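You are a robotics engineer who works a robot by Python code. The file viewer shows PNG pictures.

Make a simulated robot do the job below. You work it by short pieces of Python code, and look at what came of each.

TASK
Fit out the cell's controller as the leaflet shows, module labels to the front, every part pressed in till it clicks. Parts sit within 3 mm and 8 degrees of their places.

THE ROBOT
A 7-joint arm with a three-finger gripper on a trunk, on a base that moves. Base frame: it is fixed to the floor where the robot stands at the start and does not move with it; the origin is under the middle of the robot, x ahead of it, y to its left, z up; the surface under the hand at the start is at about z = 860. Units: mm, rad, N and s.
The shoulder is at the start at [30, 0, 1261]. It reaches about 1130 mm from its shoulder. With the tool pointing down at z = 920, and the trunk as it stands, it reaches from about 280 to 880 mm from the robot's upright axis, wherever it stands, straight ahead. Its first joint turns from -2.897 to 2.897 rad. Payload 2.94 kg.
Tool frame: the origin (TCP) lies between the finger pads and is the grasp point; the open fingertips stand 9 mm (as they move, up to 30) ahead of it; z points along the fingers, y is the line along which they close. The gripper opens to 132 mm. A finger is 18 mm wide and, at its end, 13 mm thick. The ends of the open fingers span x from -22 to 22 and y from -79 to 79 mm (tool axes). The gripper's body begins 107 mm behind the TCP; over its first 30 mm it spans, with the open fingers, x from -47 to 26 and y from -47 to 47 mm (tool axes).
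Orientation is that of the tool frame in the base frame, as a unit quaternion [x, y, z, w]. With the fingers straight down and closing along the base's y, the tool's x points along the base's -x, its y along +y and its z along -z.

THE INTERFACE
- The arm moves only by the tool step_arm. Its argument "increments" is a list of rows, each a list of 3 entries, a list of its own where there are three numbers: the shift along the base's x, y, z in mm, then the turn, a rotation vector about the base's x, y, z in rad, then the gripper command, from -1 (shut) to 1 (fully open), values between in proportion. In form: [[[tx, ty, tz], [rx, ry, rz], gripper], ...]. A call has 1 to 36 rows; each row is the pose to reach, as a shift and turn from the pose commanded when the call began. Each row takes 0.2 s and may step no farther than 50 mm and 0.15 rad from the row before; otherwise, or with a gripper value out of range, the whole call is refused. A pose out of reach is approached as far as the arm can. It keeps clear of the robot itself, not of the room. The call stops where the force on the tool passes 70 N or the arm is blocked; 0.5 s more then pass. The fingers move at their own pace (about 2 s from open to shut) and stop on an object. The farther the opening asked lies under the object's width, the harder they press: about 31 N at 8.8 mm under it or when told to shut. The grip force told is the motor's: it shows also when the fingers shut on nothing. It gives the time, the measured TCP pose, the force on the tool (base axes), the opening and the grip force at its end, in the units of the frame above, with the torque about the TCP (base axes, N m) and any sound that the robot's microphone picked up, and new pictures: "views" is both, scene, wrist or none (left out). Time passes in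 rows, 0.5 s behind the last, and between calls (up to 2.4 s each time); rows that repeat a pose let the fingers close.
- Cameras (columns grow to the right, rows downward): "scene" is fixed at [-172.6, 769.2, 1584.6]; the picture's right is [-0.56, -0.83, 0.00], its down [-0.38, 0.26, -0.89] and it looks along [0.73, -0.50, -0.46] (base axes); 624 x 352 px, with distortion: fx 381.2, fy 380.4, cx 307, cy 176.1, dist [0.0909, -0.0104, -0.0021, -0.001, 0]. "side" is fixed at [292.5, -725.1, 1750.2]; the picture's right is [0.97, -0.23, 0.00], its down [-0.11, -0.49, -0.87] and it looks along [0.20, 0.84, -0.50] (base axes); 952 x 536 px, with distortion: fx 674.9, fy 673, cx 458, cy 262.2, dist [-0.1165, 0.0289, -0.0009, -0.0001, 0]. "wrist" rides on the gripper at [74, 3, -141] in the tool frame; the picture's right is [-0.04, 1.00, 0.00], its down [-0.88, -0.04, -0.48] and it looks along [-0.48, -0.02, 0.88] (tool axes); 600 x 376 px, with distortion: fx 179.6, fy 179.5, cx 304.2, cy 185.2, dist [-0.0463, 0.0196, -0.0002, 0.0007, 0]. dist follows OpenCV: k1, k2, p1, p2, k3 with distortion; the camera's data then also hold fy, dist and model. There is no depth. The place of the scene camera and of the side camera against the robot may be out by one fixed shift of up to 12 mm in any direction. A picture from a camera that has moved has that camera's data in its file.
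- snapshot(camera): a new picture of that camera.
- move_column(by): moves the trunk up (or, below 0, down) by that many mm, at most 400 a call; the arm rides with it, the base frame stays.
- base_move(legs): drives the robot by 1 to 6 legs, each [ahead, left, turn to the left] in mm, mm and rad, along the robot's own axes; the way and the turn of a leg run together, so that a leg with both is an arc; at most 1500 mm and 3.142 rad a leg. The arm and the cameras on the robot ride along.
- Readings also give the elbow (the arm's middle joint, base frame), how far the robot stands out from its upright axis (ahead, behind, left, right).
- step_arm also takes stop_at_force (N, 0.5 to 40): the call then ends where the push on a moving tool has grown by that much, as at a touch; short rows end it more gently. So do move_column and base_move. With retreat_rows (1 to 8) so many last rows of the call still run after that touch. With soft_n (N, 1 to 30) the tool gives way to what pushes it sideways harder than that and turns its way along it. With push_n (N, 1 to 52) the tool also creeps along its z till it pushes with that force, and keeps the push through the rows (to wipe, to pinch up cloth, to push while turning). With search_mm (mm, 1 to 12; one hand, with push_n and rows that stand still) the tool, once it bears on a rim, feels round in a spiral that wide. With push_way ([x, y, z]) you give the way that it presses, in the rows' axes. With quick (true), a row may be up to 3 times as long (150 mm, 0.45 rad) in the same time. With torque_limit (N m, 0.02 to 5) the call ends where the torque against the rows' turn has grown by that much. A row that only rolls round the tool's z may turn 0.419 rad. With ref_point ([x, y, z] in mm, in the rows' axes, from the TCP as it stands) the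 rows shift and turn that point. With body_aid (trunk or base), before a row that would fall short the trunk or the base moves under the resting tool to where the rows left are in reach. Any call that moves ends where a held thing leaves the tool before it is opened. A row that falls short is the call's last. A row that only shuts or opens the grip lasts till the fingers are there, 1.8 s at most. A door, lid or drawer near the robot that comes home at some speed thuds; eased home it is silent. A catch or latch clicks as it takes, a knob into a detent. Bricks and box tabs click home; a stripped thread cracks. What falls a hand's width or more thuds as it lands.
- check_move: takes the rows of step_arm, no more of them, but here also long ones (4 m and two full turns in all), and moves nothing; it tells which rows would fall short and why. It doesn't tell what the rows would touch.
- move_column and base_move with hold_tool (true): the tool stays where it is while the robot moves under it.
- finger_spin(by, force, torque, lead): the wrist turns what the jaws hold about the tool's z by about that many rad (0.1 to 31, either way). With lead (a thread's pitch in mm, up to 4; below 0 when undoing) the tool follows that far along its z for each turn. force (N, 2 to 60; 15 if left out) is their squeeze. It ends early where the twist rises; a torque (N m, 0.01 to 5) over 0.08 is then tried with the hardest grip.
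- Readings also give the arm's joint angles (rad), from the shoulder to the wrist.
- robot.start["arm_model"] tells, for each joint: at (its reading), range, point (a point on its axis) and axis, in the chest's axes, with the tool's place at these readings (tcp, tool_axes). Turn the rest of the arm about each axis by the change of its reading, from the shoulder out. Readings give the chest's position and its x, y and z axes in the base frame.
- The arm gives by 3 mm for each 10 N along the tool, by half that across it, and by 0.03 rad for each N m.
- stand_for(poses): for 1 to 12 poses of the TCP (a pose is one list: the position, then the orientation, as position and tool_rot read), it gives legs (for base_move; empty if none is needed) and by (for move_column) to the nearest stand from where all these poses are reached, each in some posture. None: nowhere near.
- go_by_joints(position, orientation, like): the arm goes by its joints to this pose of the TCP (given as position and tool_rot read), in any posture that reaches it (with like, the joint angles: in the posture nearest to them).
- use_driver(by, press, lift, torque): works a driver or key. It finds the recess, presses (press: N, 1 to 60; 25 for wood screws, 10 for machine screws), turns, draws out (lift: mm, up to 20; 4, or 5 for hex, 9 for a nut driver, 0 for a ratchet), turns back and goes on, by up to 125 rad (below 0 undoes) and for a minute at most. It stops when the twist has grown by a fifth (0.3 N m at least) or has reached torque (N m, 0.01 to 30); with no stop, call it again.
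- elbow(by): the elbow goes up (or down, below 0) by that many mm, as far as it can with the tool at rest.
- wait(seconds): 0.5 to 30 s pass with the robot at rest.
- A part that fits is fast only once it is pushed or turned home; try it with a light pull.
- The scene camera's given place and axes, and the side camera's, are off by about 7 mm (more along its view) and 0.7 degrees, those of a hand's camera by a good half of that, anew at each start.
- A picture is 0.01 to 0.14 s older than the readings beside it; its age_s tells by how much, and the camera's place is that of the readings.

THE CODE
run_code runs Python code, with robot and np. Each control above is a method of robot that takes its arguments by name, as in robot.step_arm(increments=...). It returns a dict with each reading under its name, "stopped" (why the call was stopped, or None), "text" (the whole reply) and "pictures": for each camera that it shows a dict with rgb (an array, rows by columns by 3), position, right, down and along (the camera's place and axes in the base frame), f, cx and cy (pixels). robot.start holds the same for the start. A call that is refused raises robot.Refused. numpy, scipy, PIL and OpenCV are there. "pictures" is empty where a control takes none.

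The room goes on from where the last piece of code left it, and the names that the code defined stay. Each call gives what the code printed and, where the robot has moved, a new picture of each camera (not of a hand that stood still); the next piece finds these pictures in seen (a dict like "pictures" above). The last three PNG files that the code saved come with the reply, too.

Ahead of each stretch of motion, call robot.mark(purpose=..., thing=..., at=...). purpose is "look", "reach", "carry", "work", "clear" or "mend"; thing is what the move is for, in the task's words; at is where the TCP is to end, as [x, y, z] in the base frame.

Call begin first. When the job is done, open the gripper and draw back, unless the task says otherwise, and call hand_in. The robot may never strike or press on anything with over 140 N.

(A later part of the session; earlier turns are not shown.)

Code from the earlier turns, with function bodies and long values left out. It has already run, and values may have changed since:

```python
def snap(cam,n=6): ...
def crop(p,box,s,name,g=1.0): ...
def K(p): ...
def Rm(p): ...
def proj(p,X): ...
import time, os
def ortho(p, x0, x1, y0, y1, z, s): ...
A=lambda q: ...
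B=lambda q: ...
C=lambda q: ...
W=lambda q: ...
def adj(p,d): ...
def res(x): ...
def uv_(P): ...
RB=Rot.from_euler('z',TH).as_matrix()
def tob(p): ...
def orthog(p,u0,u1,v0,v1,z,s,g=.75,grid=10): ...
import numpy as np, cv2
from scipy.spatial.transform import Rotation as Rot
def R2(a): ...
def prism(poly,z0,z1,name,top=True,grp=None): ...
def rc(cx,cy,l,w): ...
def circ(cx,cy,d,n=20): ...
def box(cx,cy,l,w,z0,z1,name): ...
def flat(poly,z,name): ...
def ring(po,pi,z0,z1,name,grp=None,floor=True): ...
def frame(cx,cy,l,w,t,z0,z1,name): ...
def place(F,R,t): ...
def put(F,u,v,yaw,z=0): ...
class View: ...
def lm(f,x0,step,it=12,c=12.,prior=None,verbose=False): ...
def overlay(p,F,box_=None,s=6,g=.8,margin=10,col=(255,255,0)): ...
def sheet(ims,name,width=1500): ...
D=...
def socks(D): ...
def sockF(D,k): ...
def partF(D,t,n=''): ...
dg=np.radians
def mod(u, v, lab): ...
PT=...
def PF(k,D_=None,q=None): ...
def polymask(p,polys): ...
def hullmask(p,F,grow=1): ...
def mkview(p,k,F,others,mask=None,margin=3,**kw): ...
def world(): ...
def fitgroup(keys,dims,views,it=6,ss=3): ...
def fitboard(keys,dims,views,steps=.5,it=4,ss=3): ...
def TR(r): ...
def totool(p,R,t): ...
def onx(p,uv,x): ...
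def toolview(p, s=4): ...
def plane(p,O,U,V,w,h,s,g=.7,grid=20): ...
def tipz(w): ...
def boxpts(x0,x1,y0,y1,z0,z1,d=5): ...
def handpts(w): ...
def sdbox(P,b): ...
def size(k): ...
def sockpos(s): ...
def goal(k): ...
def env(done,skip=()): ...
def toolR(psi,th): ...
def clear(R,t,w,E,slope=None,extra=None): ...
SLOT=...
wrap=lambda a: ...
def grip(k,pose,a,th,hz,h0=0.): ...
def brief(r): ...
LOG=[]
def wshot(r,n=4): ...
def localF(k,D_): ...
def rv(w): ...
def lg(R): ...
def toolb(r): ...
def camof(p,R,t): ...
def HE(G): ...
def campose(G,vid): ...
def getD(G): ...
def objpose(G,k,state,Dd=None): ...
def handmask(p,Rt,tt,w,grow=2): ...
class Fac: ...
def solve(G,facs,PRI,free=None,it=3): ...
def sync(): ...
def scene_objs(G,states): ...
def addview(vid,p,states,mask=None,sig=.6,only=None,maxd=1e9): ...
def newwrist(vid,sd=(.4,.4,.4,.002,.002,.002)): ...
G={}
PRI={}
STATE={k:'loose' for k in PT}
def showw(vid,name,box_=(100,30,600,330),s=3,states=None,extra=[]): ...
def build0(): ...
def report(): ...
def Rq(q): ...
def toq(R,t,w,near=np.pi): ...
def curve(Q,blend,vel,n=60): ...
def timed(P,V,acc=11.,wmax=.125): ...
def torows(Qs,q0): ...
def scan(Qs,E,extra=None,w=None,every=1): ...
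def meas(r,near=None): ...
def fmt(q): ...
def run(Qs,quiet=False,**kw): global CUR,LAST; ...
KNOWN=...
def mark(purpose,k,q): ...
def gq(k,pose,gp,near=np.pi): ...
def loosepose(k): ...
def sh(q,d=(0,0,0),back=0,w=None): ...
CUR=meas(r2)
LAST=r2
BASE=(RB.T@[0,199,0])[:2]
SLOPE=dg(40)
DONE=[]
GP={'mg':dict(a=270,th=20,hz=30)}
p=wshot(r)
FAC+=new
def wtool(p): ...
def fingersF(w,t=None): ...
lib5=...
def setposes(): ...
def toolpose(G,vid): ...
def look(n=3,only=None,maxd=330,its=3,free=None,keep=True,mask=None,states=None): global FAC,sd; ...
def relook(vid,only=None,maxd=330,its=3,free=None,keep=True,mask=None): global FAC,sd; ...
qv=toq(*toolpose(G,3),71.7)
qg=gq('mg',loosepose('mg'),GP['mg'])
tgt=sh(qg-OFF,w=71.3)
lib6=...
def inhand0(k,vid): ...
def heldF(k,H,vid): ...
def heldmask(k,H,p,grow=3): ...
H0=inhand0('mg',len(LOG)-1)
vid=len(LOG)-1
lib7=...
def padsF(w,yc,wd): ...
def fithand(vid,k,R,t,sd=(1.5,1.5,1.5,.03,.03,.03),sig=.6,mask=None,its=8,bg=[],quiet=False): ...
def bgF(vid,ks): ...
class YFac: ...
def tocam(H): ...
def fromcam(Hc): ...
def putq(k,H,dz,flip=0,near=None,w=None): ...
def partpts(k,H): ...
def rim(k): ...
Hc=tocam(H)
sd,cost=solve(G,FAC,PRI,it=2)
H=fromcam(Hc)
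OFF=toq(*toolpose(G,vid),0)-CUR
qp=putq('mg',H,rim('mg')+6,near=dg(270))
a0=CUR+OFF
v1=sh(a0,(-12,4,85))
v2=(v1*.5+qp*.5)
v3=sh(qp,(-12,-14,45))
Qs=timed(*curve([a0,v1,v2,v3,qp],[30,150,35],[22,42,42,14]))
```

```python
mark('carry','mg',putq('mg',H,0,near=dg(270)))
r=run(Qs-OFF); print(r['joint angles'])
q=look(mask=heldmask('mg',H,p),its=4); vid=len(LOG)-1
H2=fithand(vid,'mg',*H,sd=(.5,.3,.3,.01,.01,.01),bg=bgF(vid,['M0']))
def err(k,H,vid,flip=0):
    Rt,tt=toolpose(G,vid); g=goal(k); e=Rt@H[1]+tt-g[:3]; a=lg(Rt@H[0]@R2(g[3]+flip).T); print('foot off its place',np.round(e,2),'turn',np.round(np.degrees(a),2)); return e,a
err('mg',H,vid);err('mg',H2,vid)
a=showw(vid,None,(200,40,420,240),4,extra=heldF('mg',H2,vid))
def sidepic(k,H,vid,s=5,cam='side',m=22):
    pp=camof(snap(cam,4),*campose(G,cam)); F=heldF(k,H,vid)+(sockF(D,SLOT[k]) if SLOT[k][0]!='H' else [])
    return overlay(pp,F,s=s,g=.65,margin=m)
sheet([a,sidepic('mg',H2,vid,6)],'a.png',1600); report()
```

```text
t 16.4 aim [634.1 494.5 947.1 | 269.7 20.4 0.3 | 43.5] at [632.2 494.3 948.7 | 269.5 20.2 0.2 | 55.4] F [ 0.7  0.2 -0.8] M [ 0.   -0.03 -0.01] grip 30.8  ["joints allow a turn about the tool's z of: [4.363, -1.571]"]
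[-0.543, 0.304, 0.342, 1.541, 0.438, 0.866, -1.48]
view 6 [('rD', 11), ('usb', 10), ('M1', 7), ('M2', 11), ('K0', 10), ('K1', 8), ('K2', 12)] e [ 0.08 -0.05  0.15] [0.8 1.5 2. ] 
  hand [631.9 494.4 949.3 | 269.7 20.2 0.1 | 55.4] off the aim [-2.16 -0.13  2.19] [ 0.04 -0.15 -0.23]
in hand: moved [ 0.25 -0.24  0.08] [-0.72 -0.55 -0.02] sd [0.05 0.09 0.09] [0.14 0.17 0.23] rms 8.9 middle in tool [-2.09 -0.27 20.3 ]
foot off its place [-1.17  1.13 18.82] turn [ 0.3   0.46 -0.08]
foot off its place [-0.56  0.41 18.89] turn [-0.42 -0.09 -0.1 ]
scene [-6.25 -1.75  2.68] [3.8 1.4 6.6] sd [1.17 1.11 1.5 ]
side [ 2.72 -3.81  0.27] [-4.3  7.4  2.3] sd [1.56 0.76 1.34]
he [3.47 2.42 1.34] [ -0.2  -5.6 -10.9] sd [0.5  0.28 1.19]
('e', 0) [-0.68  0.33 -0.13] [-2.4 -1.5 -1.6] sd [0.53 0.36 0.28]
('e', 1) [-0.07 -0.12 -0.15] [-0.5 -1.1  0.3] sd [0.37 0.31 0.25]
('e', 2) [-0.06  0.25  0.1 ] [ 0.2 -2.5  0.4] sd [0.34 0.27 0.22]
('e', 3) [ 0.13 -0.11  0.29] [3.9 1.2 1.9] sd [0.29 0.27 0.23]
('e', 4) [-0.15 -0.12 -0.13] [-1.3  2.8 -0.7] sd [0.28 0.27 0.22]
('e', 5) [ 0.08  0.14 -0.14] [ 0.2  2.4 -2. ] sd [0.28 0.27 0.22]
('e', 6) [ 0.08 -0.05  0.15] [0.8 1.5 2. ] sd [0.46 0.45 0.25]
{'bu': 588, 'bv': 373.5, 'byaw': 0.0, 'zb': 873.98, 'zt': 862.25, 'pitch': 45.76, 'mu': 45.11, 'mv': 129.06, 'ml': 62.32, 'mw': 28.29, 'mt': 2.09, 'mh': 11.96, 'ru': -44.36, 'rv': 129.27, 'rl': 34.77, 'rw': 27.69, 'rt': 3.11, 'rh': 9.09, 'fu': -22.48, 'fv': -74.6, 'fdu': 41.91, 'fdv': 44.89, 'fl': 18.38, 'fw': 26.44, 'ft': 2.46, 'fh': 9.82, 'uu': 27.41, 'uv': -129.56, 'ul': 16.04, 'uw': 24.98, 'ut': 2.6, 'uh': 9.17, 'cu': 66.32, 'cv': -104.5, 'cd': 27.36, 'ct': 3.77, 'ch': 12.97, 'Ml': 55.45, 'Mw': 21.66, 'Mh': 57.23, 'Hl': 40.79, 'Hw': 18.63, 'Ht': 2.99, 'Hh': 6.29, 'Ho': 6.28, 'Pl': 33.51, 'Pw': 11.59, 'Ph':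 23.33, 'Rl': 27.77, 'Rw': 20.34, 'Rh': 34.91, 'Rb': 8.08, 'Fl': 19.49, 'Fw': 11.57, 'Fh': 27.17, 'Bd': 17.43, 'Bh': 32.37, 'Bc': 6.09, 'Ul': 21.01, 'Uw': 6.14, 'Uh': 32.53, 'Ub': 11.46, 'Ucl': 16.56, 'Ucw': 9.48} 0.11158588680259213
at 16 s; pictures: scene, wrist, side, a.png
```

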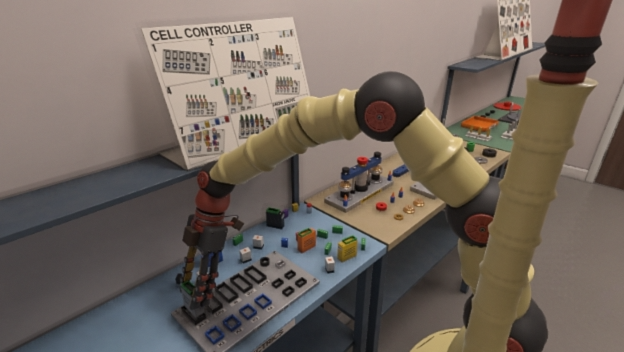

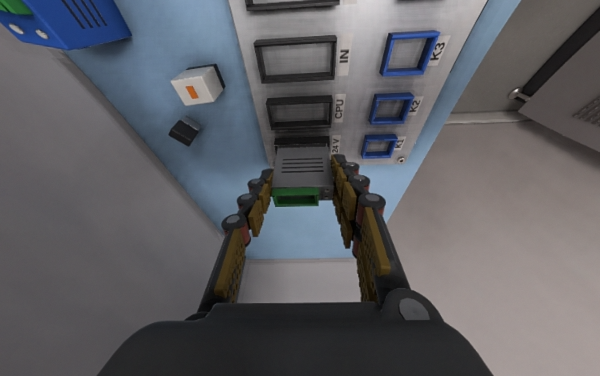

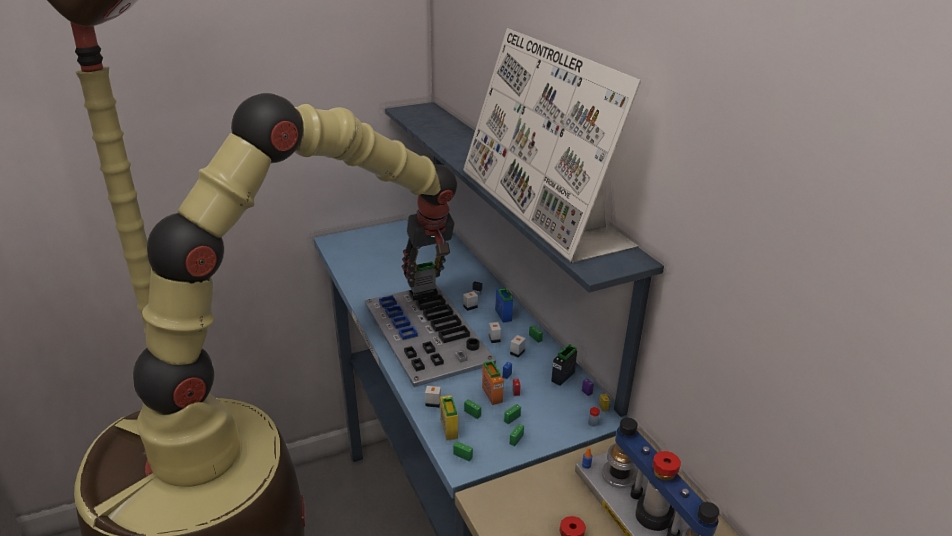

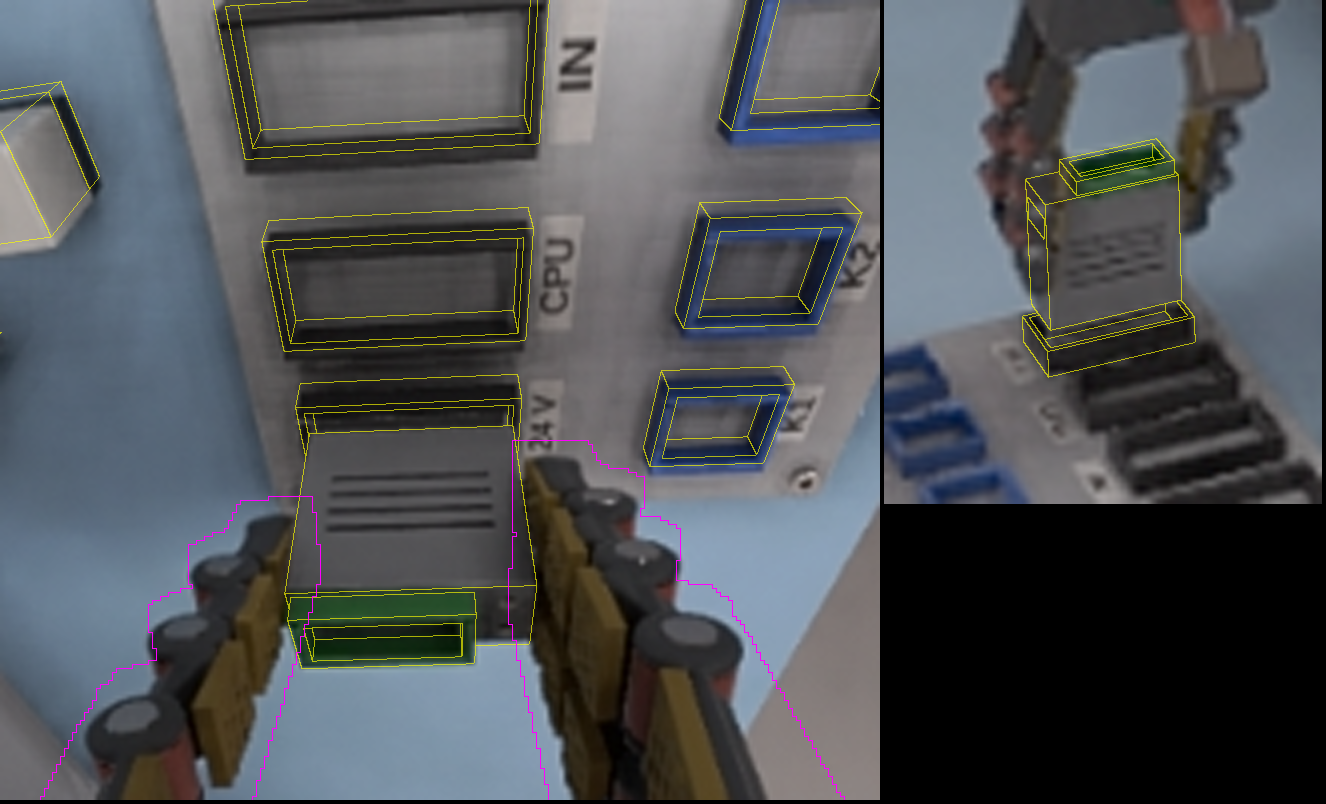

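```python
lib8=r'''
def coarse(vid,mask,maxd,rng=6.):
    L_=LOG[vid]; cam=camof(L_['p'],*campose(G,vid)); hm=handmask(cam,*toolpose(G,vid),L_['r']['gripper_width'],3)
    if mask is not None: hm=hm|mask
    o=scene_objs(G,L_['states']); Rc=Rm(cam); ks=[]
    for k,F in o.items():
        c=Rc@(F[0][0][0]-cam['position']); uv=proj(cam,F[0][0][0])
        if c[2]>30 and np.hypot(c[0],c[1])/c[2]<1.5 and np.linalg.norm(c)<maxd and 0<uv[0]<600 and 0<uv[1]<295 and not hm[int(uv[1]),int(uv[0])]: ks.append(k)
    ks=sorted(ks,key=lambda k:np.linalg.norm(o[k][0][0][0]-cam['position']))[:7]
    VV=[(mkview(cam,k,o[k],o,hm,margin=6,ss=1,sig=.9,hp=4),o[k]) for k in ks]; VV=[(v,F) for v,F in VV if v.ok]
    def cost(d):
        c2=dict(cam); c2['position']=cam['position']+[d[0],d[1],0]; return sum((v.res(F,c2)**2).sum() for v,F in VV)
    g=np.arange(-rng,rng+.1,1.5); C=np.array([[cost((a,b)) for b in g] for a in g]); i,j=np.unravel_index(C.argmin(),C.shape); d=np.array([g[i],g[j]])
    g2=[(a,b) for a in(-.7,0,.7) for b in(-.7,0,.7)]; d=d+g2[int(np.argmin([cost(d+x) for x in g2]))]
    G[('e',vid)][:2]+=d; return d
def relook(vid,only=None,maxd=330,its=3,free=None,keep=True,mask=None,rng=3.):
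    global FAC,sd
    FAC=[f for f in FAC if f.vid!=vid]; states=LOG[vid]['states']; G[('e',vid)]=np.zeros(6); pri=PRI[('e',vid)]
    d=coarse(vid,mask,maxd,rng); PRI[('e',vid)]=(np.r_[d,0,0,0,0],np.array([2,2,1,.004,.004,.004]))
    for it in range(its):
        new=addview(vid,LOG[vid]['p'],states,only=only,maxd=maxd,mask=mask)
        if it<its-1: sd,cost=solve(G,new+[f for f in FAC if f.state=='in'],PRI,free=[('e',vid)]+[(k,s) for k,s in states.items() if s=='in']+list(free or []),it=2)
    PRI[('e',vid)]=pri; sd,cost=solve(G,FAC+new,PRI,it=2); sync(); FAC+=new
    q=toq(*toolpose(G,vid),LOG[vid]['r']['gripper_width'],CUR[3]); LOG[vid]['q']=q
    print('view',vid,'coarse',d,' '.join('%s:%.2f'%(f.k,f.rms/f.v.y.std()) for f in new),'e',np.round(G[('e',vid)][:3],2),np.round(G[('e',vid)][3:]*1000,1),'\n  hand',fmt(q),'off the aim',np.round((q-LOG[vid]['cmd'])[:3],2),np.round(np.degrees((q-LOG[vid]['cmd'])[3:6]),2))
    return q
'''
exec(lib8)
Hc=tocam(H); hm_=heldmask('mg',H,p)
FAC=[f for f in FAC if f.vid!=vid]; sd,cost=solve(G,FAC,PRI,it=2); sync()
t=time.time(); q=relook(vid,mask=hm_,its=4,rng=6); print(time.time()-t); H=fromcam(Hc)
H2=fithand(vid,'mg',*H,sd=(.5,.3,.3,.01,.01,.01),bg=bgF(vid,['M0']))
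err('mg',H,vid);err('mg',H2,vid)
a=showw(vid,None,(200,40,420,240),4,extra=heldF('mg',H2,vid))
sheet([a,sidepic('mg',H2,vid,6)],'a.png',1600); report()
```

```text
view 6 coarse [ 0.7 -3. ] rD:0.39 usb:0.53 M1:0.63 M2:0.61 K0:0.56 K1:0.59 K2:0.53 e [-0.22 -0.55  0.07] [-0.2 -0.9  1.7] 
  hand [631.6 493.9 949.2 | 269.8 20.2 0.2 | 55.4] off the aim [-2.46 -0.63  2.1 ] [ 0.08 -0.2  -0.08]
6.6899733543396
in hand: moved [ 0.24 -0.28  0.11] [-0.72 -0.51 -0.05] sd [0.05 0.09 0.09] [0.14 0.17 0.24] rms 9.0 middle in tool [-1.11  0.05 19.11]
foot off its place [-1.14 -1.62 18.47] turn [ 0.22  0.31 -0.09]
foot off its place [-0.55 -2.37 18.58] turn [-0.51 -0.2  -0.14]
scene [-6.31 -0.28  3.78] [3.7 2.4 7. ] sd [1.17 1.11 1.5 ]
side [ 1.29 -2.71  1.23] [-4.3  8.1  3. ] sd [1.57 0.76 1.34]
he [4.36 2.88 0.16] [  0.1  -6.4 -10.5] sd [0.49 0.28 1.18]
('e', 0) [-0.68  0.76 -0.23] [-2.  -1.5 -1.8] sd [0.52 0.36 0.28]
('e', 1) [ 0.    0.2  -0.33] [ 0.1 -1.4  0.1] sd [0.37 0.31 0.25]
('e', 2) [ 0.    0.63 -0.07] [ 0.8 -2.8  0.2] sd [0.34 0.27 0.22]
('e', 3) [ 0.22 -0.19  0.47] [4.  0.9 1.8] sd [0.29 0.27 0.23]
('e', 4) [-0.08 -0.21  0.05] [-1.2  2.4 -0.8] sd [0.28 0.27 0.22]
('e', 5) [0.14 0.03 0.03] [ 0.3  2.1 -2. ] sd [0.28 0.27 0.22]
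('e', 6) [-0.22 -0.55  0.07] [-0.2 -0.9  1.7] sd [0.46 0.45 0.24]
{'bu': 588, 'bv': 373.5, 'byaw': 0.0, 'zb': 874.99, 'zt': 863.2, 'pitch': 45.77, 'mu': 44.48, 'mv': 129.99, 'ml': 62.33, 'mw': 28.33, 'mt': 2.22, 'mh': 12.04, 'ru': -44.98, 'rv': 130.13, 'rl': 34.83, 'rw': 27.72, 'rt': 3.22, 'rh': 9.2, 'fu': -23.12, 'fv': -73.74, 'fdu': 41.91, 'fdv': 44.89, 'fl': 18.39, 'fw': 26.45, 'ft': 2.47, 'fh': 9.82, 'uu': 26.77, 'uv': -128.71, 'ul': 16.05, 'uw': 24.98, 'ut': 2.61, 'uh': 9.16, 'cu': 65.67, 'cv': -103.66, 'cd': 27.36, 'ct': 3.78, 'ch': 12.95, 'Ml': 55.45, 'Mw': 21.66, 'Mh': 57.23, 'Hl': 40.79, 'Hw': 18.63, 'Ht': 3.0, 'Hh': 6.29, 'Ho': 6.28, 'Pl': 33.51, 'Pw': 11.59, 'Ph': 23.33, 'Rl': 27.68, 'Rw': 20.31, 'Rh': 34.94, 'Rb': 8.08, 'Fl': 19.49, 'Fw': 11.57, 'Fh': 27.16, 'Bd': 17.43, 'Bh': 32.34, 'Bc': 6.08, 'Ul': 21.16, 'Uw': 6.74, 'Uh': 32.62, 'Ub': 11.59, 'Ucl': 16.61, 'Ucw': 9.61} 0.06189805440920935
at 16 s; pictures: a.png
```

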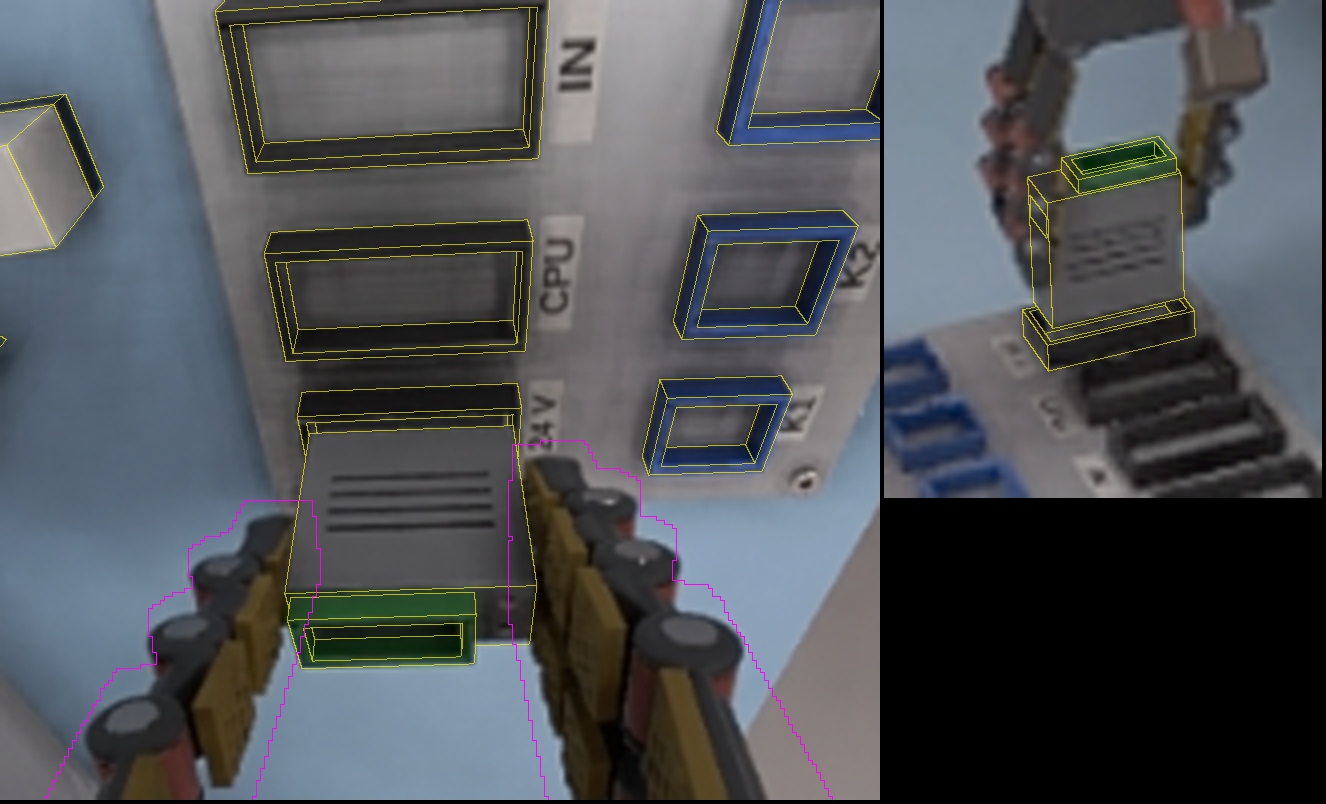

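```python
def blendH(A_,B_,f): return A_[0]@rv(f*lg(A_[0].T@B_[0])),A_[1]*(1-f)+B_[1]*f
H=blendH(H,H2,.7); Hc=tocam(H)
OFF=LOG[vid]['q']-CUR; OFF[6]=0
def depth(k,H,r=None):
    Rt,tt=toolb(r or LAST); e=Rt@H[1]+tt-goal(k)[:3]; print('   foot by the readings',np.round(e,2)); return e
Qs=[putq('mg',H,dz)-OFF for dz in(16.5,14.5,12.5,9,5,2,-1,-3)]
r=run(Qs,stop_at_force=8); depth('mg',H); print(r['text'][-300:])
```

```text
t 18.1 aim [634.9 496.4 925.5 | 269.8 20.7 0.2 | 43.5] at [633.7 496.3 943.0 | 269.8 20.7 0.5 | 55.4] F [-1.4  0.5  1. ] M [0.03 0.09 0.  ] grip 31.0 stopped in row 6: the force on the tool changed by as much as was asked; the commanded pose now lies on the row's line, as far along as the tool got ["joints allow a turn about the tool's z of: [4.363, -1.396]", "stopped in row 6: the force on the tool changed by as much as was asked; the commanded pose now lies on the row's line, as far along as the tool got"]
   foot by the readings [ 1.64  0.76 12.38]
 [606.0, 270.0, 431.0, 270.0]
chest position: [4.2, 202.9, 1041.9]
chest axes: [[1.0, -0.0034, -0.0038], [0.0034, 1.0, -0.0032], [0.0038, 0.0031, 1.0]]
stopped in row 6: the force on the tool changed by as much as was asked; the commanded pose now lies on the row's line, as far along as the tool got
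at 18 s; pictures: scene, wrist, side
```

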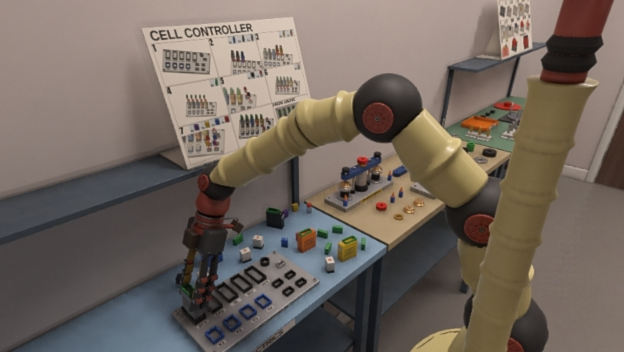

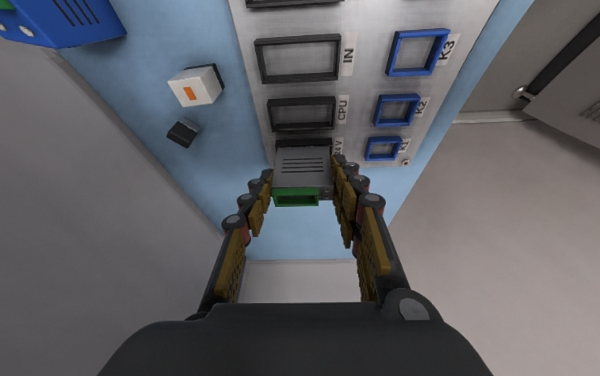

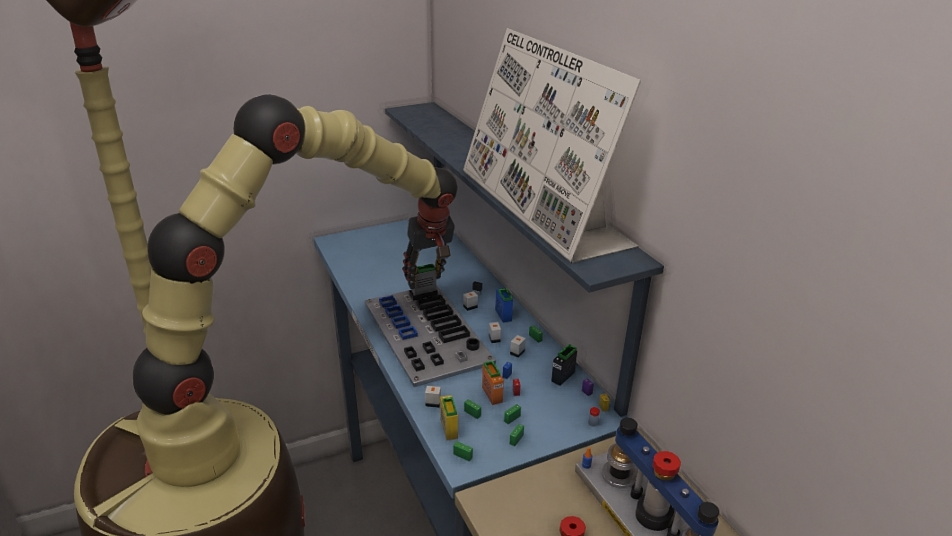

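```python
q=look(mask=hm_); vid=len(LOG)-1; H=fromcam(Hc)
H2=fithand(vid,'mg',*H,sd=(.5,.3,.3,.01,.01,.01),bg=bgF(vid,['M0']))
err('mg',H,vid);err('mg',H2,vid)
a=showw(vid,None,(255,120,355,215),8,extra=heldF('mg',H2,vid))
b=np.array(crop(LOG[vid]['p'],(255,120,355,215),8,'x.png',.6)); os.remove('x.png')
sheet([a,b],'a.png',1700)
crop(LOG[vid]['p'],(240,20,450,140),7,'b.png',.55);
```

```text
view 7 coarse [ 0.  -1.5] rD:0.37 usb:0.44 M1:0.64 M2:0.58 K0:0.54 K1:0.61 K2:0.54 e [-0.25 -0.89  0.17] [ 0.3 -1.   0.3] 
  hand [633.5 495.9 942.6 | 269.8 20.6 0.5 | 55.4] off the aim [-0.26 -0.41 -0.35] [-0.02 -0.03  0.08]
in hand: moved [ 0.02 -0.01 -0.01] [-0.06 -0.03  0.01] sd [0.06 0.1  0.09] [0.21 0.18 0.26] rms 9.1 middle in tool [-0.95  0.26 18.69]
foot off its place [ 1.36 -0.35 11.98] turn [ 0.17 -0.37 -0.25]
foot off its place [ 1.41 -0.4  11.98] turn [ 0.11 -0.4  -0.25]
at 18 s; pictures: a.png, b.png
```

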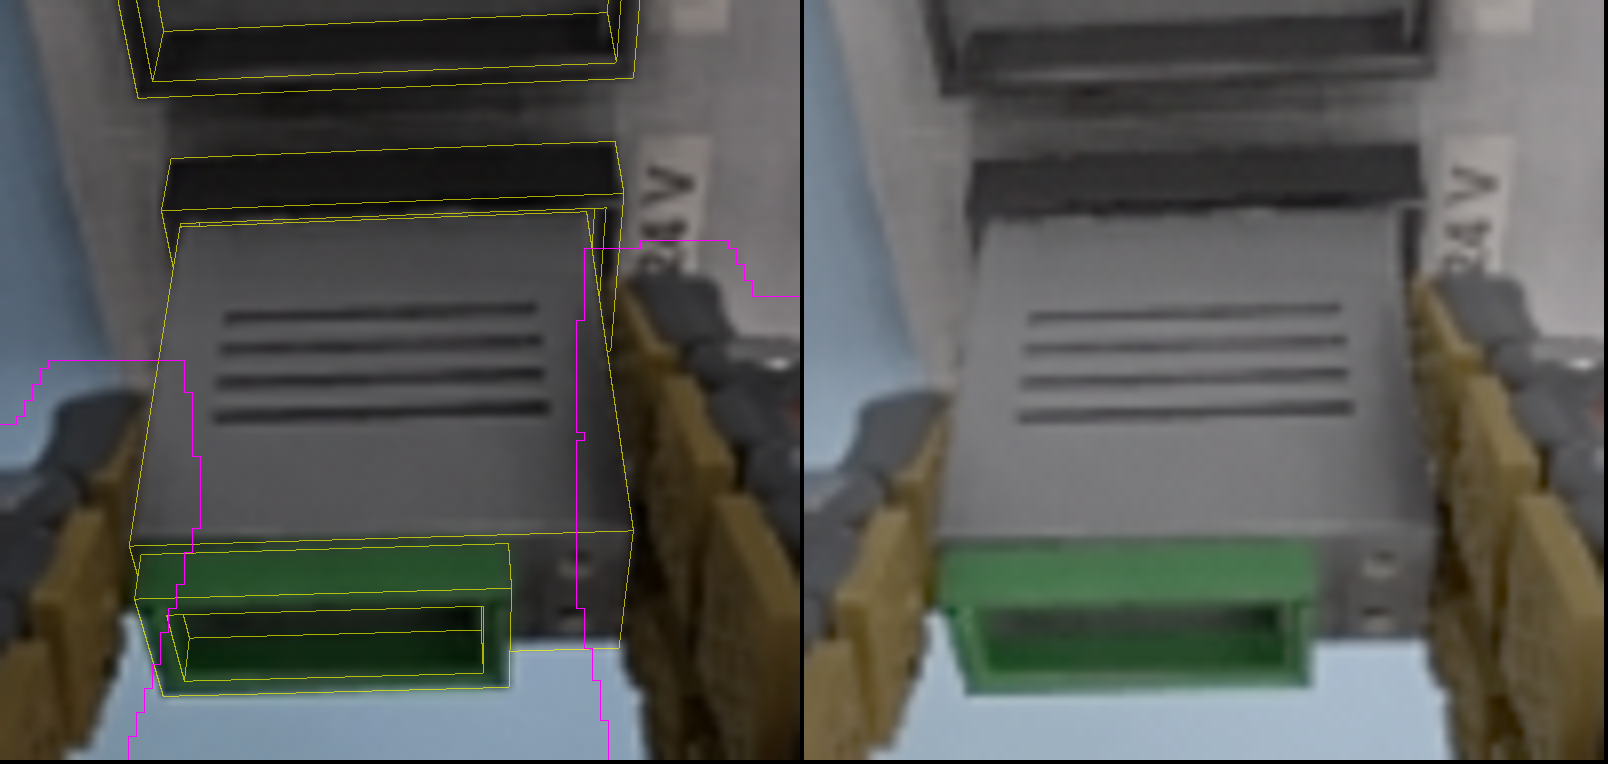

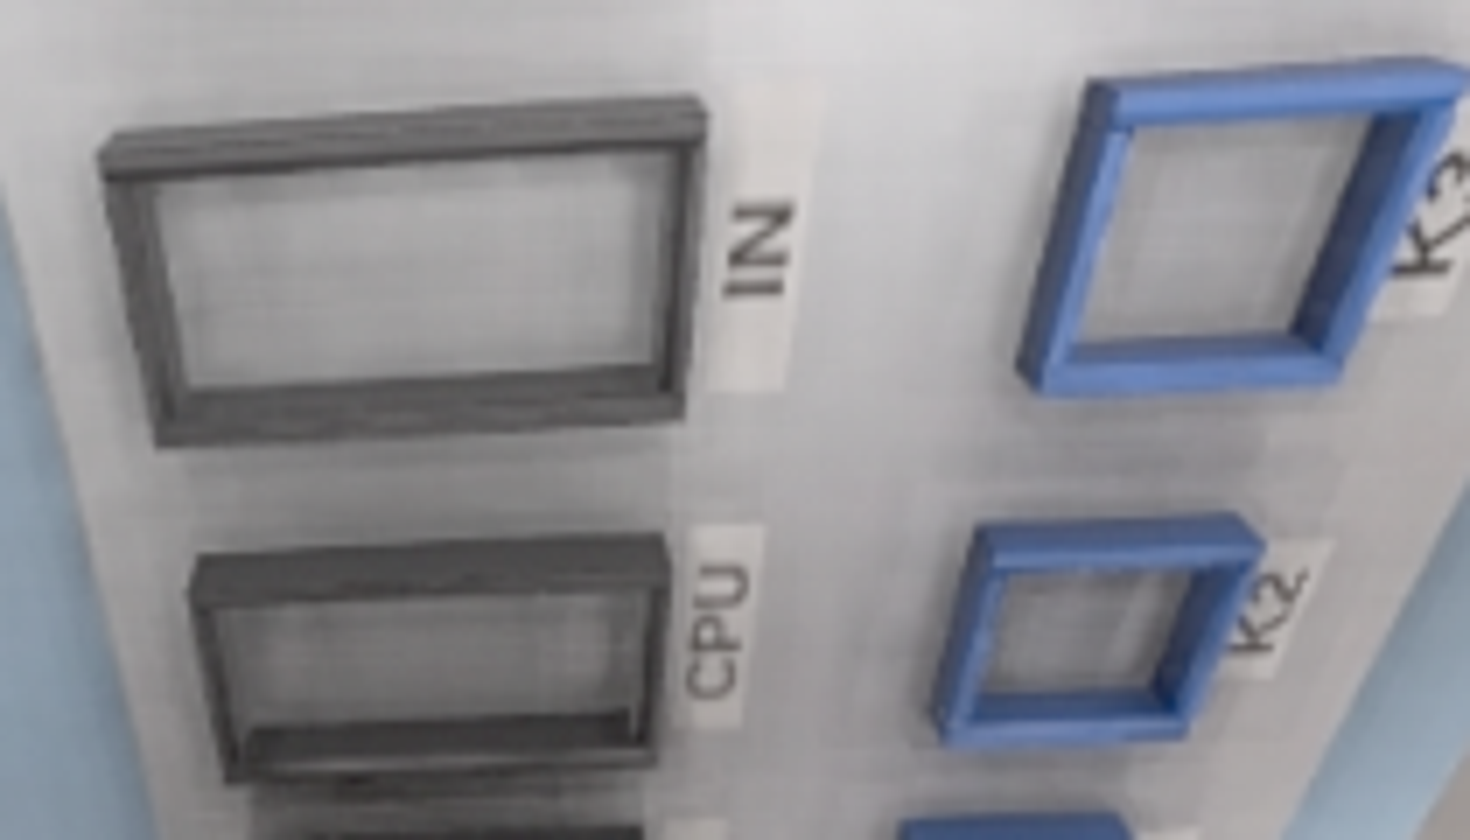

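```python
OFFM=np.array([-1.2,-.7,1.7,0,0,0,0])
def run(Qs,quiet=False,**kw):
    "sends the rows; CUR is the pose last commanded"
    global CUR,LAST
    Qs=np.array(Qs); assert len(Qs)<=36,len(Qs)
    r=robot.step_arm(increments=torows(Qs,CUR),**kw); LAST=r; m=meas(r,Qs[-1][3]); mm=m-OFFM
    if 'push_n' in kw or 'soft_n' in kw: CUR=np.r_[mm[:6],Qs[-1][6]]
    elif r['stopped']:
        Pp=np.r_[CUR[None],Qs]; best=(1e9,None)
        for a,b in zip(Pp[:-1],Pp[1:]):
            d=b[:3]-a[:3]; s=np.clip((mm[:3]-a[:3])@d/max(d@d,1e-9),0,1); c=a+(b-a)*s; e=np.linalg.norm(c[:3]-mm[:3])
            if e<best[0]: best=(e,c)
        CUR=best[1].copy()
    else: CUR=Qs[-1].copy()
    extra=[l for l in r['text'].split('\n') if l.split(':')[0] not in KNOWN and not l.startswith('joints allow')]
    if not quiet: print('t %.1f'%r['time_s'],'aim',fmt(Qs[-1]),'at',fmt(m),'F',np.round(RB.T@r['wrist_force'],1),'M',np.round(RB.T@r['moment'],2),'grip',r['grasp_force'],[e.split('; the commanded')[0] for e in extra] or '')
    return r
CUR=Qs[-1].copy(); CUR[2]=q[2]-1.7
H=H2; Hc=tocam(H); OFF=q-CUR; OFF[6]=0; print(OFF)
Qs=[putq('mg',H,dz)-OFF+[-.3,0,0,0,0,0,0] for dz in(12.8,12,9,6,3,0,-3,-5)]
r=run(Qs,stop_at_force=12); depth('mg',H);
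```

```text
[-1.376 -0.473  1.7   -0.001 -0.     0.005  0.   ]
t 20.2 aim [633.6 496.9 924.0 | 269.9 20.6 -0.2 | 43.5] at [634.0 497.5 934.7 | 269.9 20.7 -0.4 | 55.4] F [-1.4 -0.4  0.6] M [-0.03  0.08  0.06] grip 30.8 ['stopped in row 8: the force on the tool changed by as much as was asked']
   foot by the readings [0.94 1.2  4.04]
at 20 s; pictures: scene, wrist, side
```

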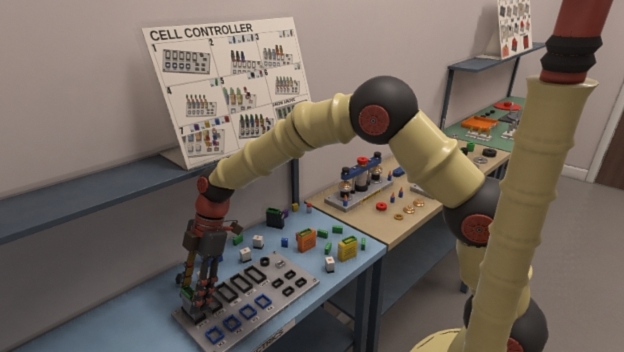

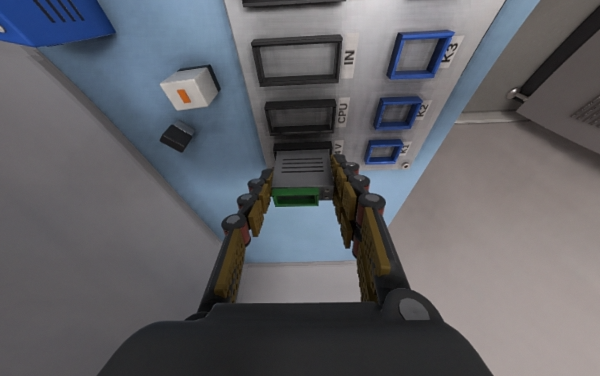

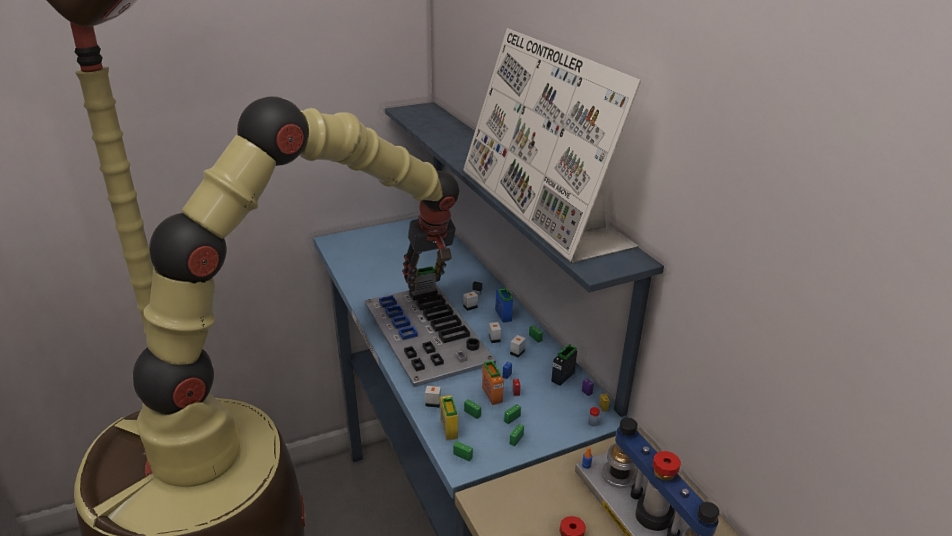

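```python
q=look(mask=hm_); vid=len(LOG)-1; H=fromcam(Hc)
H2=fithand(vid,'mg',*H,sd=(.5,.3,.3,.01,.01,.01),bg=bgF(vid,['M0']))
err('mg',H,vid);err('mg',H2,vid); print(fmt(CUR))
```

```text
view 8 coarse [ 0.  -0.7] rD:0.38 usb:0.43 M1:0.67 M2:0.57 K0:0.55 K1:0.62 K2:0.57 e [-0.2  -0.45  0.41] [ 2.1 -1.8  0.6] 
  hand [633.2 496.6 935.4 | 269.9 20.8 -0.3 | 55.4] off the aim [-0.33 -0.3   2.4 ] [ 0.04  0.26 -0.16]
in hand: moved [0. 0. 0.] [0. 0. 0.] sd [0.06 0.1  0.09] [0.22 0.19 0.26] rms 9.0 middle in tool [-0.9   0.34 18.48]
foot off its place [0.25 0.24 4.82] turn [0.3  0.42 0.22]
foot off its place [0.25 0.24 4.82] turn [0.3  0.42 0.22]
[633.6 496.9 933.0 | 269.9 20.6 -0.2 | 43.5]
at 20 s; pictures: none, as the robot has not moved
```

```python
mark('work','mg',putq('mg',H,0))
def pressq(q0,over):
    "aim that presses straight down by 'over' mm of the arm's give"
    q=np.array(q0,float); th=q[4]; k=.15*np.sin(th)*np.cos(th)/(.3*np.cos(th)**2+.15*np.sin(th)**2)
    q[2]-=over; q[0]-=k*over*np.cos(q[3]); q[1]-=k*over*np.sin(q[3]); return q
OFF=q-CUR; OFF[6]=0; OFF[2]=2.0
qs=putq('mg',H,0)-OFF; print(fmt(qs))
Qs=[sh(qs,(0,0,2)),pressq(qs,1),pressq(qs,3.5),pressq(qs,5.5),pressq(qs,7)]
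r=run(Qs); depth('mg',H);
```

```text
[632.9 496.9 928.6 | 269.8 20.2 0.3 | 43.5]
t 21.5 aim [632.9 498.1 921.6 | 269.8 20.2 0.3 | 43.5] at [632.5 498.0 930.7 | 270.1 19.9 0.3 | 55.4] F [-3.7 -2.8 12.9] M [-0.09  0.13  0.01] grip 31.1 ['heard: snap']
   foot by the readings [ 0.11  0.79 -0.01]
at 21 s; pictures: scene, wrist, side
```

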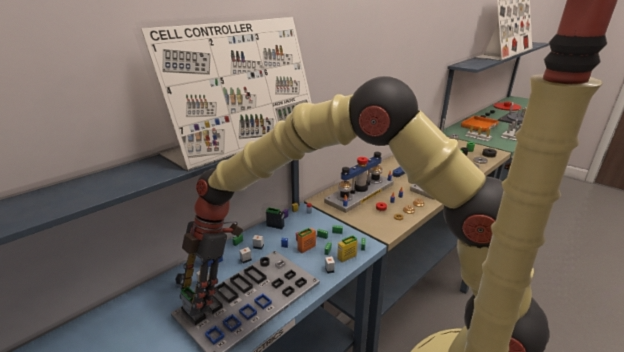

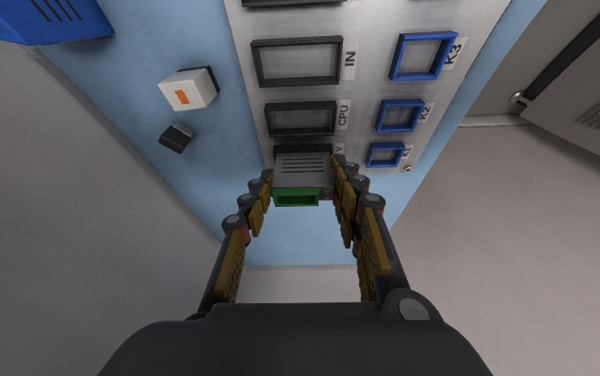

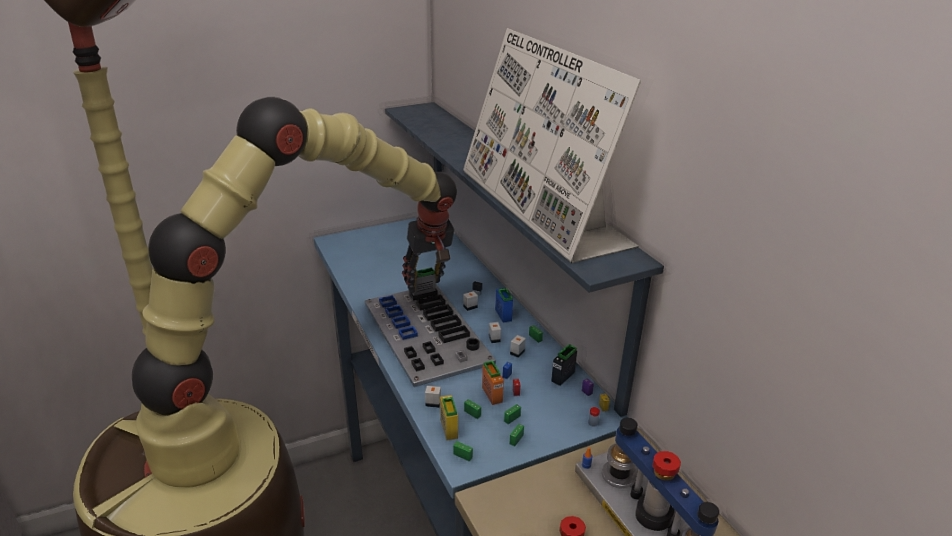

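```python
r=run([pressq(qs,2),sh(qs,(0,0,2.5))]); depth('mg',H);
```

```text
t 22.0 aim [632.9 496.9 931.1 | 269.8 20.2 0.3 | 43.5] at [632.5 498.0 930.7 | 270.2 19.9 0.2 | 55.4] F [-1.4 -0.3 -3.5] M [-0.02 -0.2   0.03] grip 31.2 
   foot by the readings [0.04 0.87 0.  ]
at 22 s; pictures: scene, wrist, side
```

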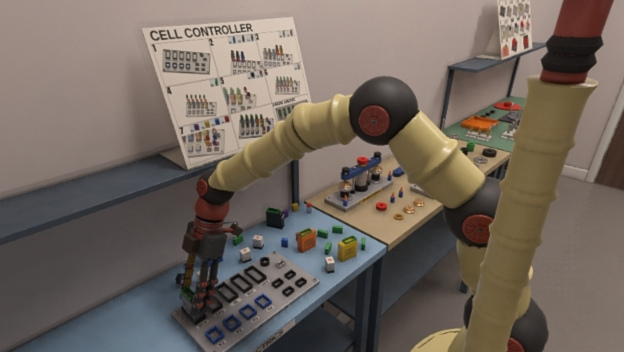

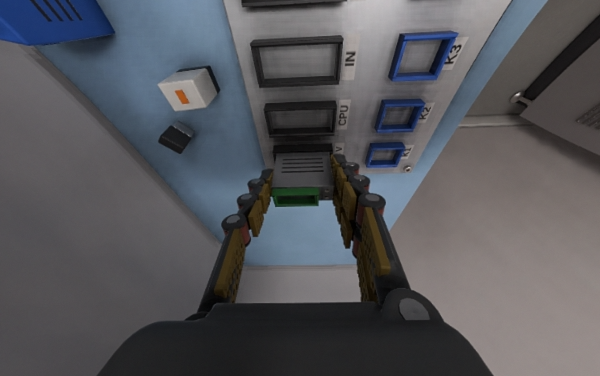

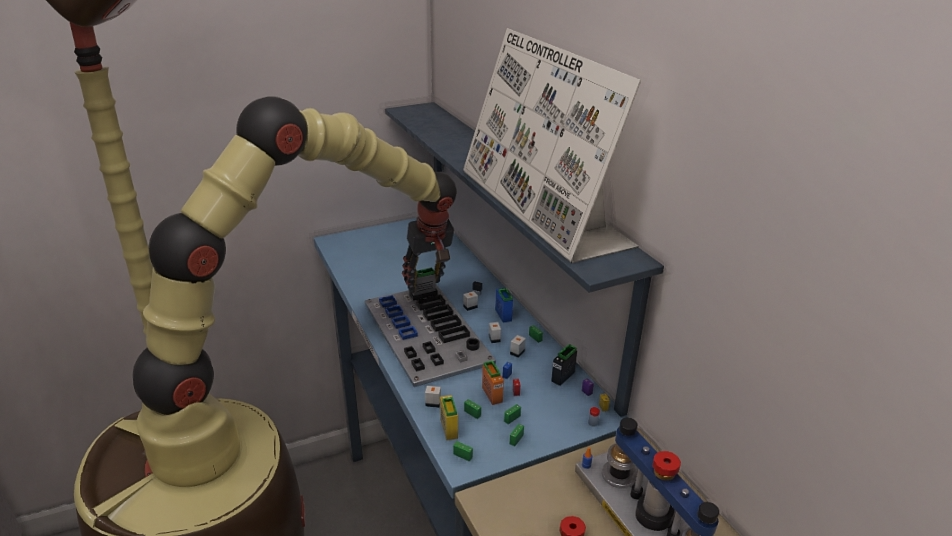

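```python
from scipy.optimize import minimize
lib9=r'''
_lc={}
def lightpts(w,extra):
    key=round(w)
    if key not in _lc:
        t=tipz(w); L=[]
        for x,s in((0,-1),(13,1),(-13,1)):
            L+=[[x+dx,s*(w/2+dy),t-dz,0,0] for dx in(-9,9) for dy in(0,13) for dz in(0,14)]+[[x,s*(w/2+6.5),t,0,0]]
            L+=[[x,s*(w/2+9),t-dz,11,0] for dz in(28.5,41,54,66,79)]+[[x,s*(w/4+22),(t-79-107)/2,12,1]]
        L+=[[x,y,z,0,1] for x in(-26,26) for y in(-47,0,47) for z in(-107,-138,-168)]+[[-47,y,z,0,1] for y in(-20,20) for z in(-107,-160)]+[[84,3,-153,21,1],[52,0,-160,12,1]]
        L+=[[0,0,z,37,2] for z in(-180,-205,-230)]+[[0,0,-268,44,2]]
        _lc[key]=np.array(L,float)
    return _lc[key] if extra is None else np.r_[_lc[key],np.c_[extra,np.zeros(len(extra)),np.full(len(extra),3)]]
def dists(Qs,B,extra,w=None):
    out=[]
    c,s=np.cos(B[:,2]),np.sin(B[:,2])
    for q in Qs:
        L=lightpts(q[6] if w is None else w,extra); R=Rq(q); P=L[:,:3]@R.T+q[:3]
        wc=q[:3]-268*R[:,2]; d=np.r_[BASE-wc[:2],0]; d/=np.linalg.norm(d); d=d*np.cos(SLOPE)+[0,0,np.sin(SLOPE)]
        P=np.r_[P,wc+np.outer([50,90,140],d)]; rad=np.r_[L[:,3],40,42,42]; g=np.r_[L[:,4],2,2,2]
        dx=P[:,0,None]-B[:,0]; dy=P[:,1,None]-B[:,1]
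        a=np.abs(c*dx+s*dy)-B[:,3]/2; b=np.abs(c*dy-s*dx)-B[:,4]/2; z=np.abs(P[:,2,None]-(B[:,5]+B[:,6])/2)-(B[:,6]-B[:,5])/2
        dd=np.sqrt(np.maximum(a,0)**2+np.maximum(b,0)**2+np.maximum(z,0)**2)+np.minimum(np.maximum(np.maximum(a,b),z),0)-rad[:,None]
        out.append([dd[g==j].min(0) for j in range(3 if extra is None else 4)])
    return np.array(out)
def bez(C,n):
    from math import comb
    s=np.linspace(0,1,n)[:,None]; m=len(C)-1; return sum(comb(m,i)*s**i*(1-s)**(m-i)*C[i] for i in range(m+1))
def plan(a,b,E,extra=None,w=None,d0=None,d1=None,want=(15,22,24,16),fev=900):
    "a smooth way from a to b, leaving along d0 and arriving against d1"
    B=np.array(list(E.values()),float); ends=dists([a,b],B,extra,w); want=np.array(want[:ends.shape[1]],float)[:,None]
    un=lambda d:np.array(d,float)/np.linalg.norm(d); d0=un(d0); d1=un(d1); Ln=np.linalg.norm(a[:3]-b[:3])
    def ctrl(x):
        f=[0,.0+abs(x[8])/100,.3+x[9]/100,.7+x[10]/100,1-abs(x[11])/100,1]; C=np.array([a+(b-a)*t for t in f])
        C[1,:3]=a[:3]+d0*(8+abs(x[0])); C[4,:3]=b[:3]+d1*(12+abs(x[1])); C[2,:3]=a[:3]+(b[:3]-a[:3])*.25+x[2:5]; C[3,:3]=a[:3]+(b[:3]-a[:3])*.75+x[5:8]; return C
    def cost(x):
        P=bez(ctrl(x),22); ds=np.linalg.norm(np.diff(P[:,:3],axis=0),axis=1); s=np.r_[0,np.cumsum(ds)]
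        tg=np.minimum(want,np.minimum(ends[0]+.3*s[:,None,None],ends[1]+.3*(s[-1]-s)[:,None,None]))[1:-1]
        pen=(np.maximum(tg-dists(P[1:-1],B,extra,w),0)**2).sum()
        return s[-1]+.6*pen+.25*(np.diff(P[:,:3],2,axis=0)**2).sum()+.01*(x[8:]**2).sum()
    x0=np.array([25,25,-15,0,50,-15,0,50,2,0,0,2.])
    r=minimize(cost,x0,method='L-BFGS-B',options=dict(maxfun=fev,eps=.3))
    return bez(ctrl(r.x),120)
def join(parts):
    "pieces of (points, mm a row)"
    P=np.concatenate([p if i==0 else p[1:] for i,(p,v) in enumerate(parts)]); V=np.concatenate([np.full(len(p)-(i>0),float(v)) for i,(p,v) in enumerate(parts)]); return timed(P,V)
def line(a,b,n=30): return np.linspace(a,b,n)
def unit(q,el=None):
    "the way back along the fingers, or at this angle from upright"
    th=q[4] if el is None else dg(el); return np.array([np.sin(th)*np.cos(q[3]),np.sin(th)*np.sin(q[3]),np.cos(th)])
def backlen(k,gp): return (size(k)[2]-gp['hz']+22*abs(np.sin(dg(gp['th'])))+size(k)[0]*.0+7)
def reachplan(k,near=np.pi):
    gp=GP[k]; qg=gq(k,loosepose(k),gp,near); qg[6]+=gp.get('open',14); a=CUR+OFFM; a[6]=qg[6]
    d=unit(qg,gp.get('el')); app=sh(qg,d*backlen(k,gp)/d[2]*gp.get('bl',1)); E=env(DONE)
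    Pm=plan(a,app,E,d0=unit(a)+[0,0,.3]+np.r_[(app[:2]-a[:2])/np.linalg.norm(app[:2]-a[:2])*.9,0],d1=d); Qs=join([(Pm,42),(line(app,qg),16)]); Qs[:,6]=qg[6]
    print(k,'reach',len(Qs),'rows, to',fmt(qg),scan(Qs,E)[:3],'top z %.0f'%Qs[:,2].max()); return Qs,qg
def carryplan(k,H,near,flip=0,start=None,hov=5):
    gp=GP[k]; a=CUR+OFFM if start is None else start; qp=putq(k,H,rim(k)+hov,flip,near,w=a[6]); E=env(DONE,[k]); wd=gq(k,loosepose(k),gp)[6]
    l,w_,h=size(k); ex=boxpts(-l/2,l/2,-w_/2,w_/2,0,h*.5,15)@H[0].T+H[1]
    dep=sh(a,(0,0,5)); app=sh(qp,(0,0,gp.get('up',12)))
    Pm=plan(dep,app,E,ex,wd,d0=unit(a,gp.get('out')),d1=[0,0,1]); Qs=join([(line(a,dep,8),14),(Pm,42),(line(app,qp),11)])
    ex=partpts(k,H); c=scan(Qs,E,ex,wd); print(k,'carry',len(Qs),'rows, to',fmt(qp),c[:3],'part',scan(Qs[2:-3],E,ex,wd)[3],'top z %.0f'%Qs[:,2].max()); return Qs,qp
def nominalH(k): q=gq(k,loosepose(k),GP[k]); Ro,to=objpose(G,k,'loose'); R=Rq(q); return R.T@Ro,R.T@(to-q[:3])
def setin(k):
    g=goal(k); G[(k,'in')]=np.array([g[0],g[1],g[3]]); PRI[(k,'in')]=(G[(k,'in')].copy(),np.array([1.5,1.5,.001 if k=='bat' else .03])); STATE[k]='in'; DONE.append(k)
'''
exec(lib9)
setin('mg')
GP.update({'mk':dict(a=180,th=30,hz=33,el=45,out=45),'mb':dict(a=270,th=27,hz=30,el=45,out=45),'mo':dict(a=180,th=5,hz=33),'my':dict(a=180,th=5,hz=33)})
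save=(CUR.copy(),list(DONE)); t=time.time()
CUR=sh(qs,back=42,w=68)
for k in['mk','mb','mo','my']:
    qg=gq(k,loosepose(k),GP[k]); Qs,qg=reachplan(k); Hn=nominalH(k); near=qg[3]+wrap(-PT[k][2]); Qs,qp=carryplan(k,Hn,near,start=qg); DONE.append(k); CUR=sh(qp,(0,0,-17),back=42)
CUR,DONE=save; print(time.time()-t)
```

```text
mk reach 18 rows, to [772.4 111.2 921.3 | 205.2 30.0 -0.0 | 35.7] [(7.0, 'mk', 14), (32.0, 'mk', 17), (15.6, 'shelf', 17)] top z 986
mk carry 15 rows, to [618.1 458.2 950.3 | 180.0 30.0 -0.0 | 35.7] [(6.1, 'mg', 14), (45.3, 'mg', 14), (12.4, 'shelf', 0)] part (13.3, 'rC', 2) top z 980
mb reach 12 rows, to [762.4 366.1 919.7 | 171.4 27.0 -0.0 | 69.5] [(7.0, 'mb', 8), (39.1, 'mb', 11), (19.5, 'shelf', 11)] top z 991
mb carry 19 rows, to [632.3 399.2 948.7 | 270.0 27.0 -0.0 | 69.5] [(14.0, 'rD', 2), (55.1, 'rD', 0), (17.0, 'shelf', 0)] part (14.8, 'rD', 5) top z 964
mo reach 13 rows, to [629.3 124.5 925.0 | 264.9 5.0 0.0 | 35.7] [(7.0, 'mo', 9), (39.5, 'mo', 12), (20.5, 'shelf', 0)] top z 979
mo carry 17 rows, to [629.9 366.7 954.0 | 180.0 5.0 0.0 | 35.7] [(11.1, 'mb', 15), (55.6, 'mb', 16), (23.8, 'shelf', 0)] part (15.5, 'C', 4) top z 972
my reach 21 rows, to [514.5 77.2 925.0 | 78.2 5.0 0.0 | 35.7] [(7.0, 'my', 17), (39.5, 'my', 20), (52.7, 'shelf', 0)] top z 986
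my carry 19 rows, to [629.9 320.9 954.0 | 180.0 5.0 0.0 | 35.7] [(11.1, 'mo', 17), (55.6, 'mo', 18), (45.8, 'shelf', 18)] part (13.8, 'rA', 1) top z 984
82.35930275917053
at 22 s; pictures: none, as the robot has not moved
```

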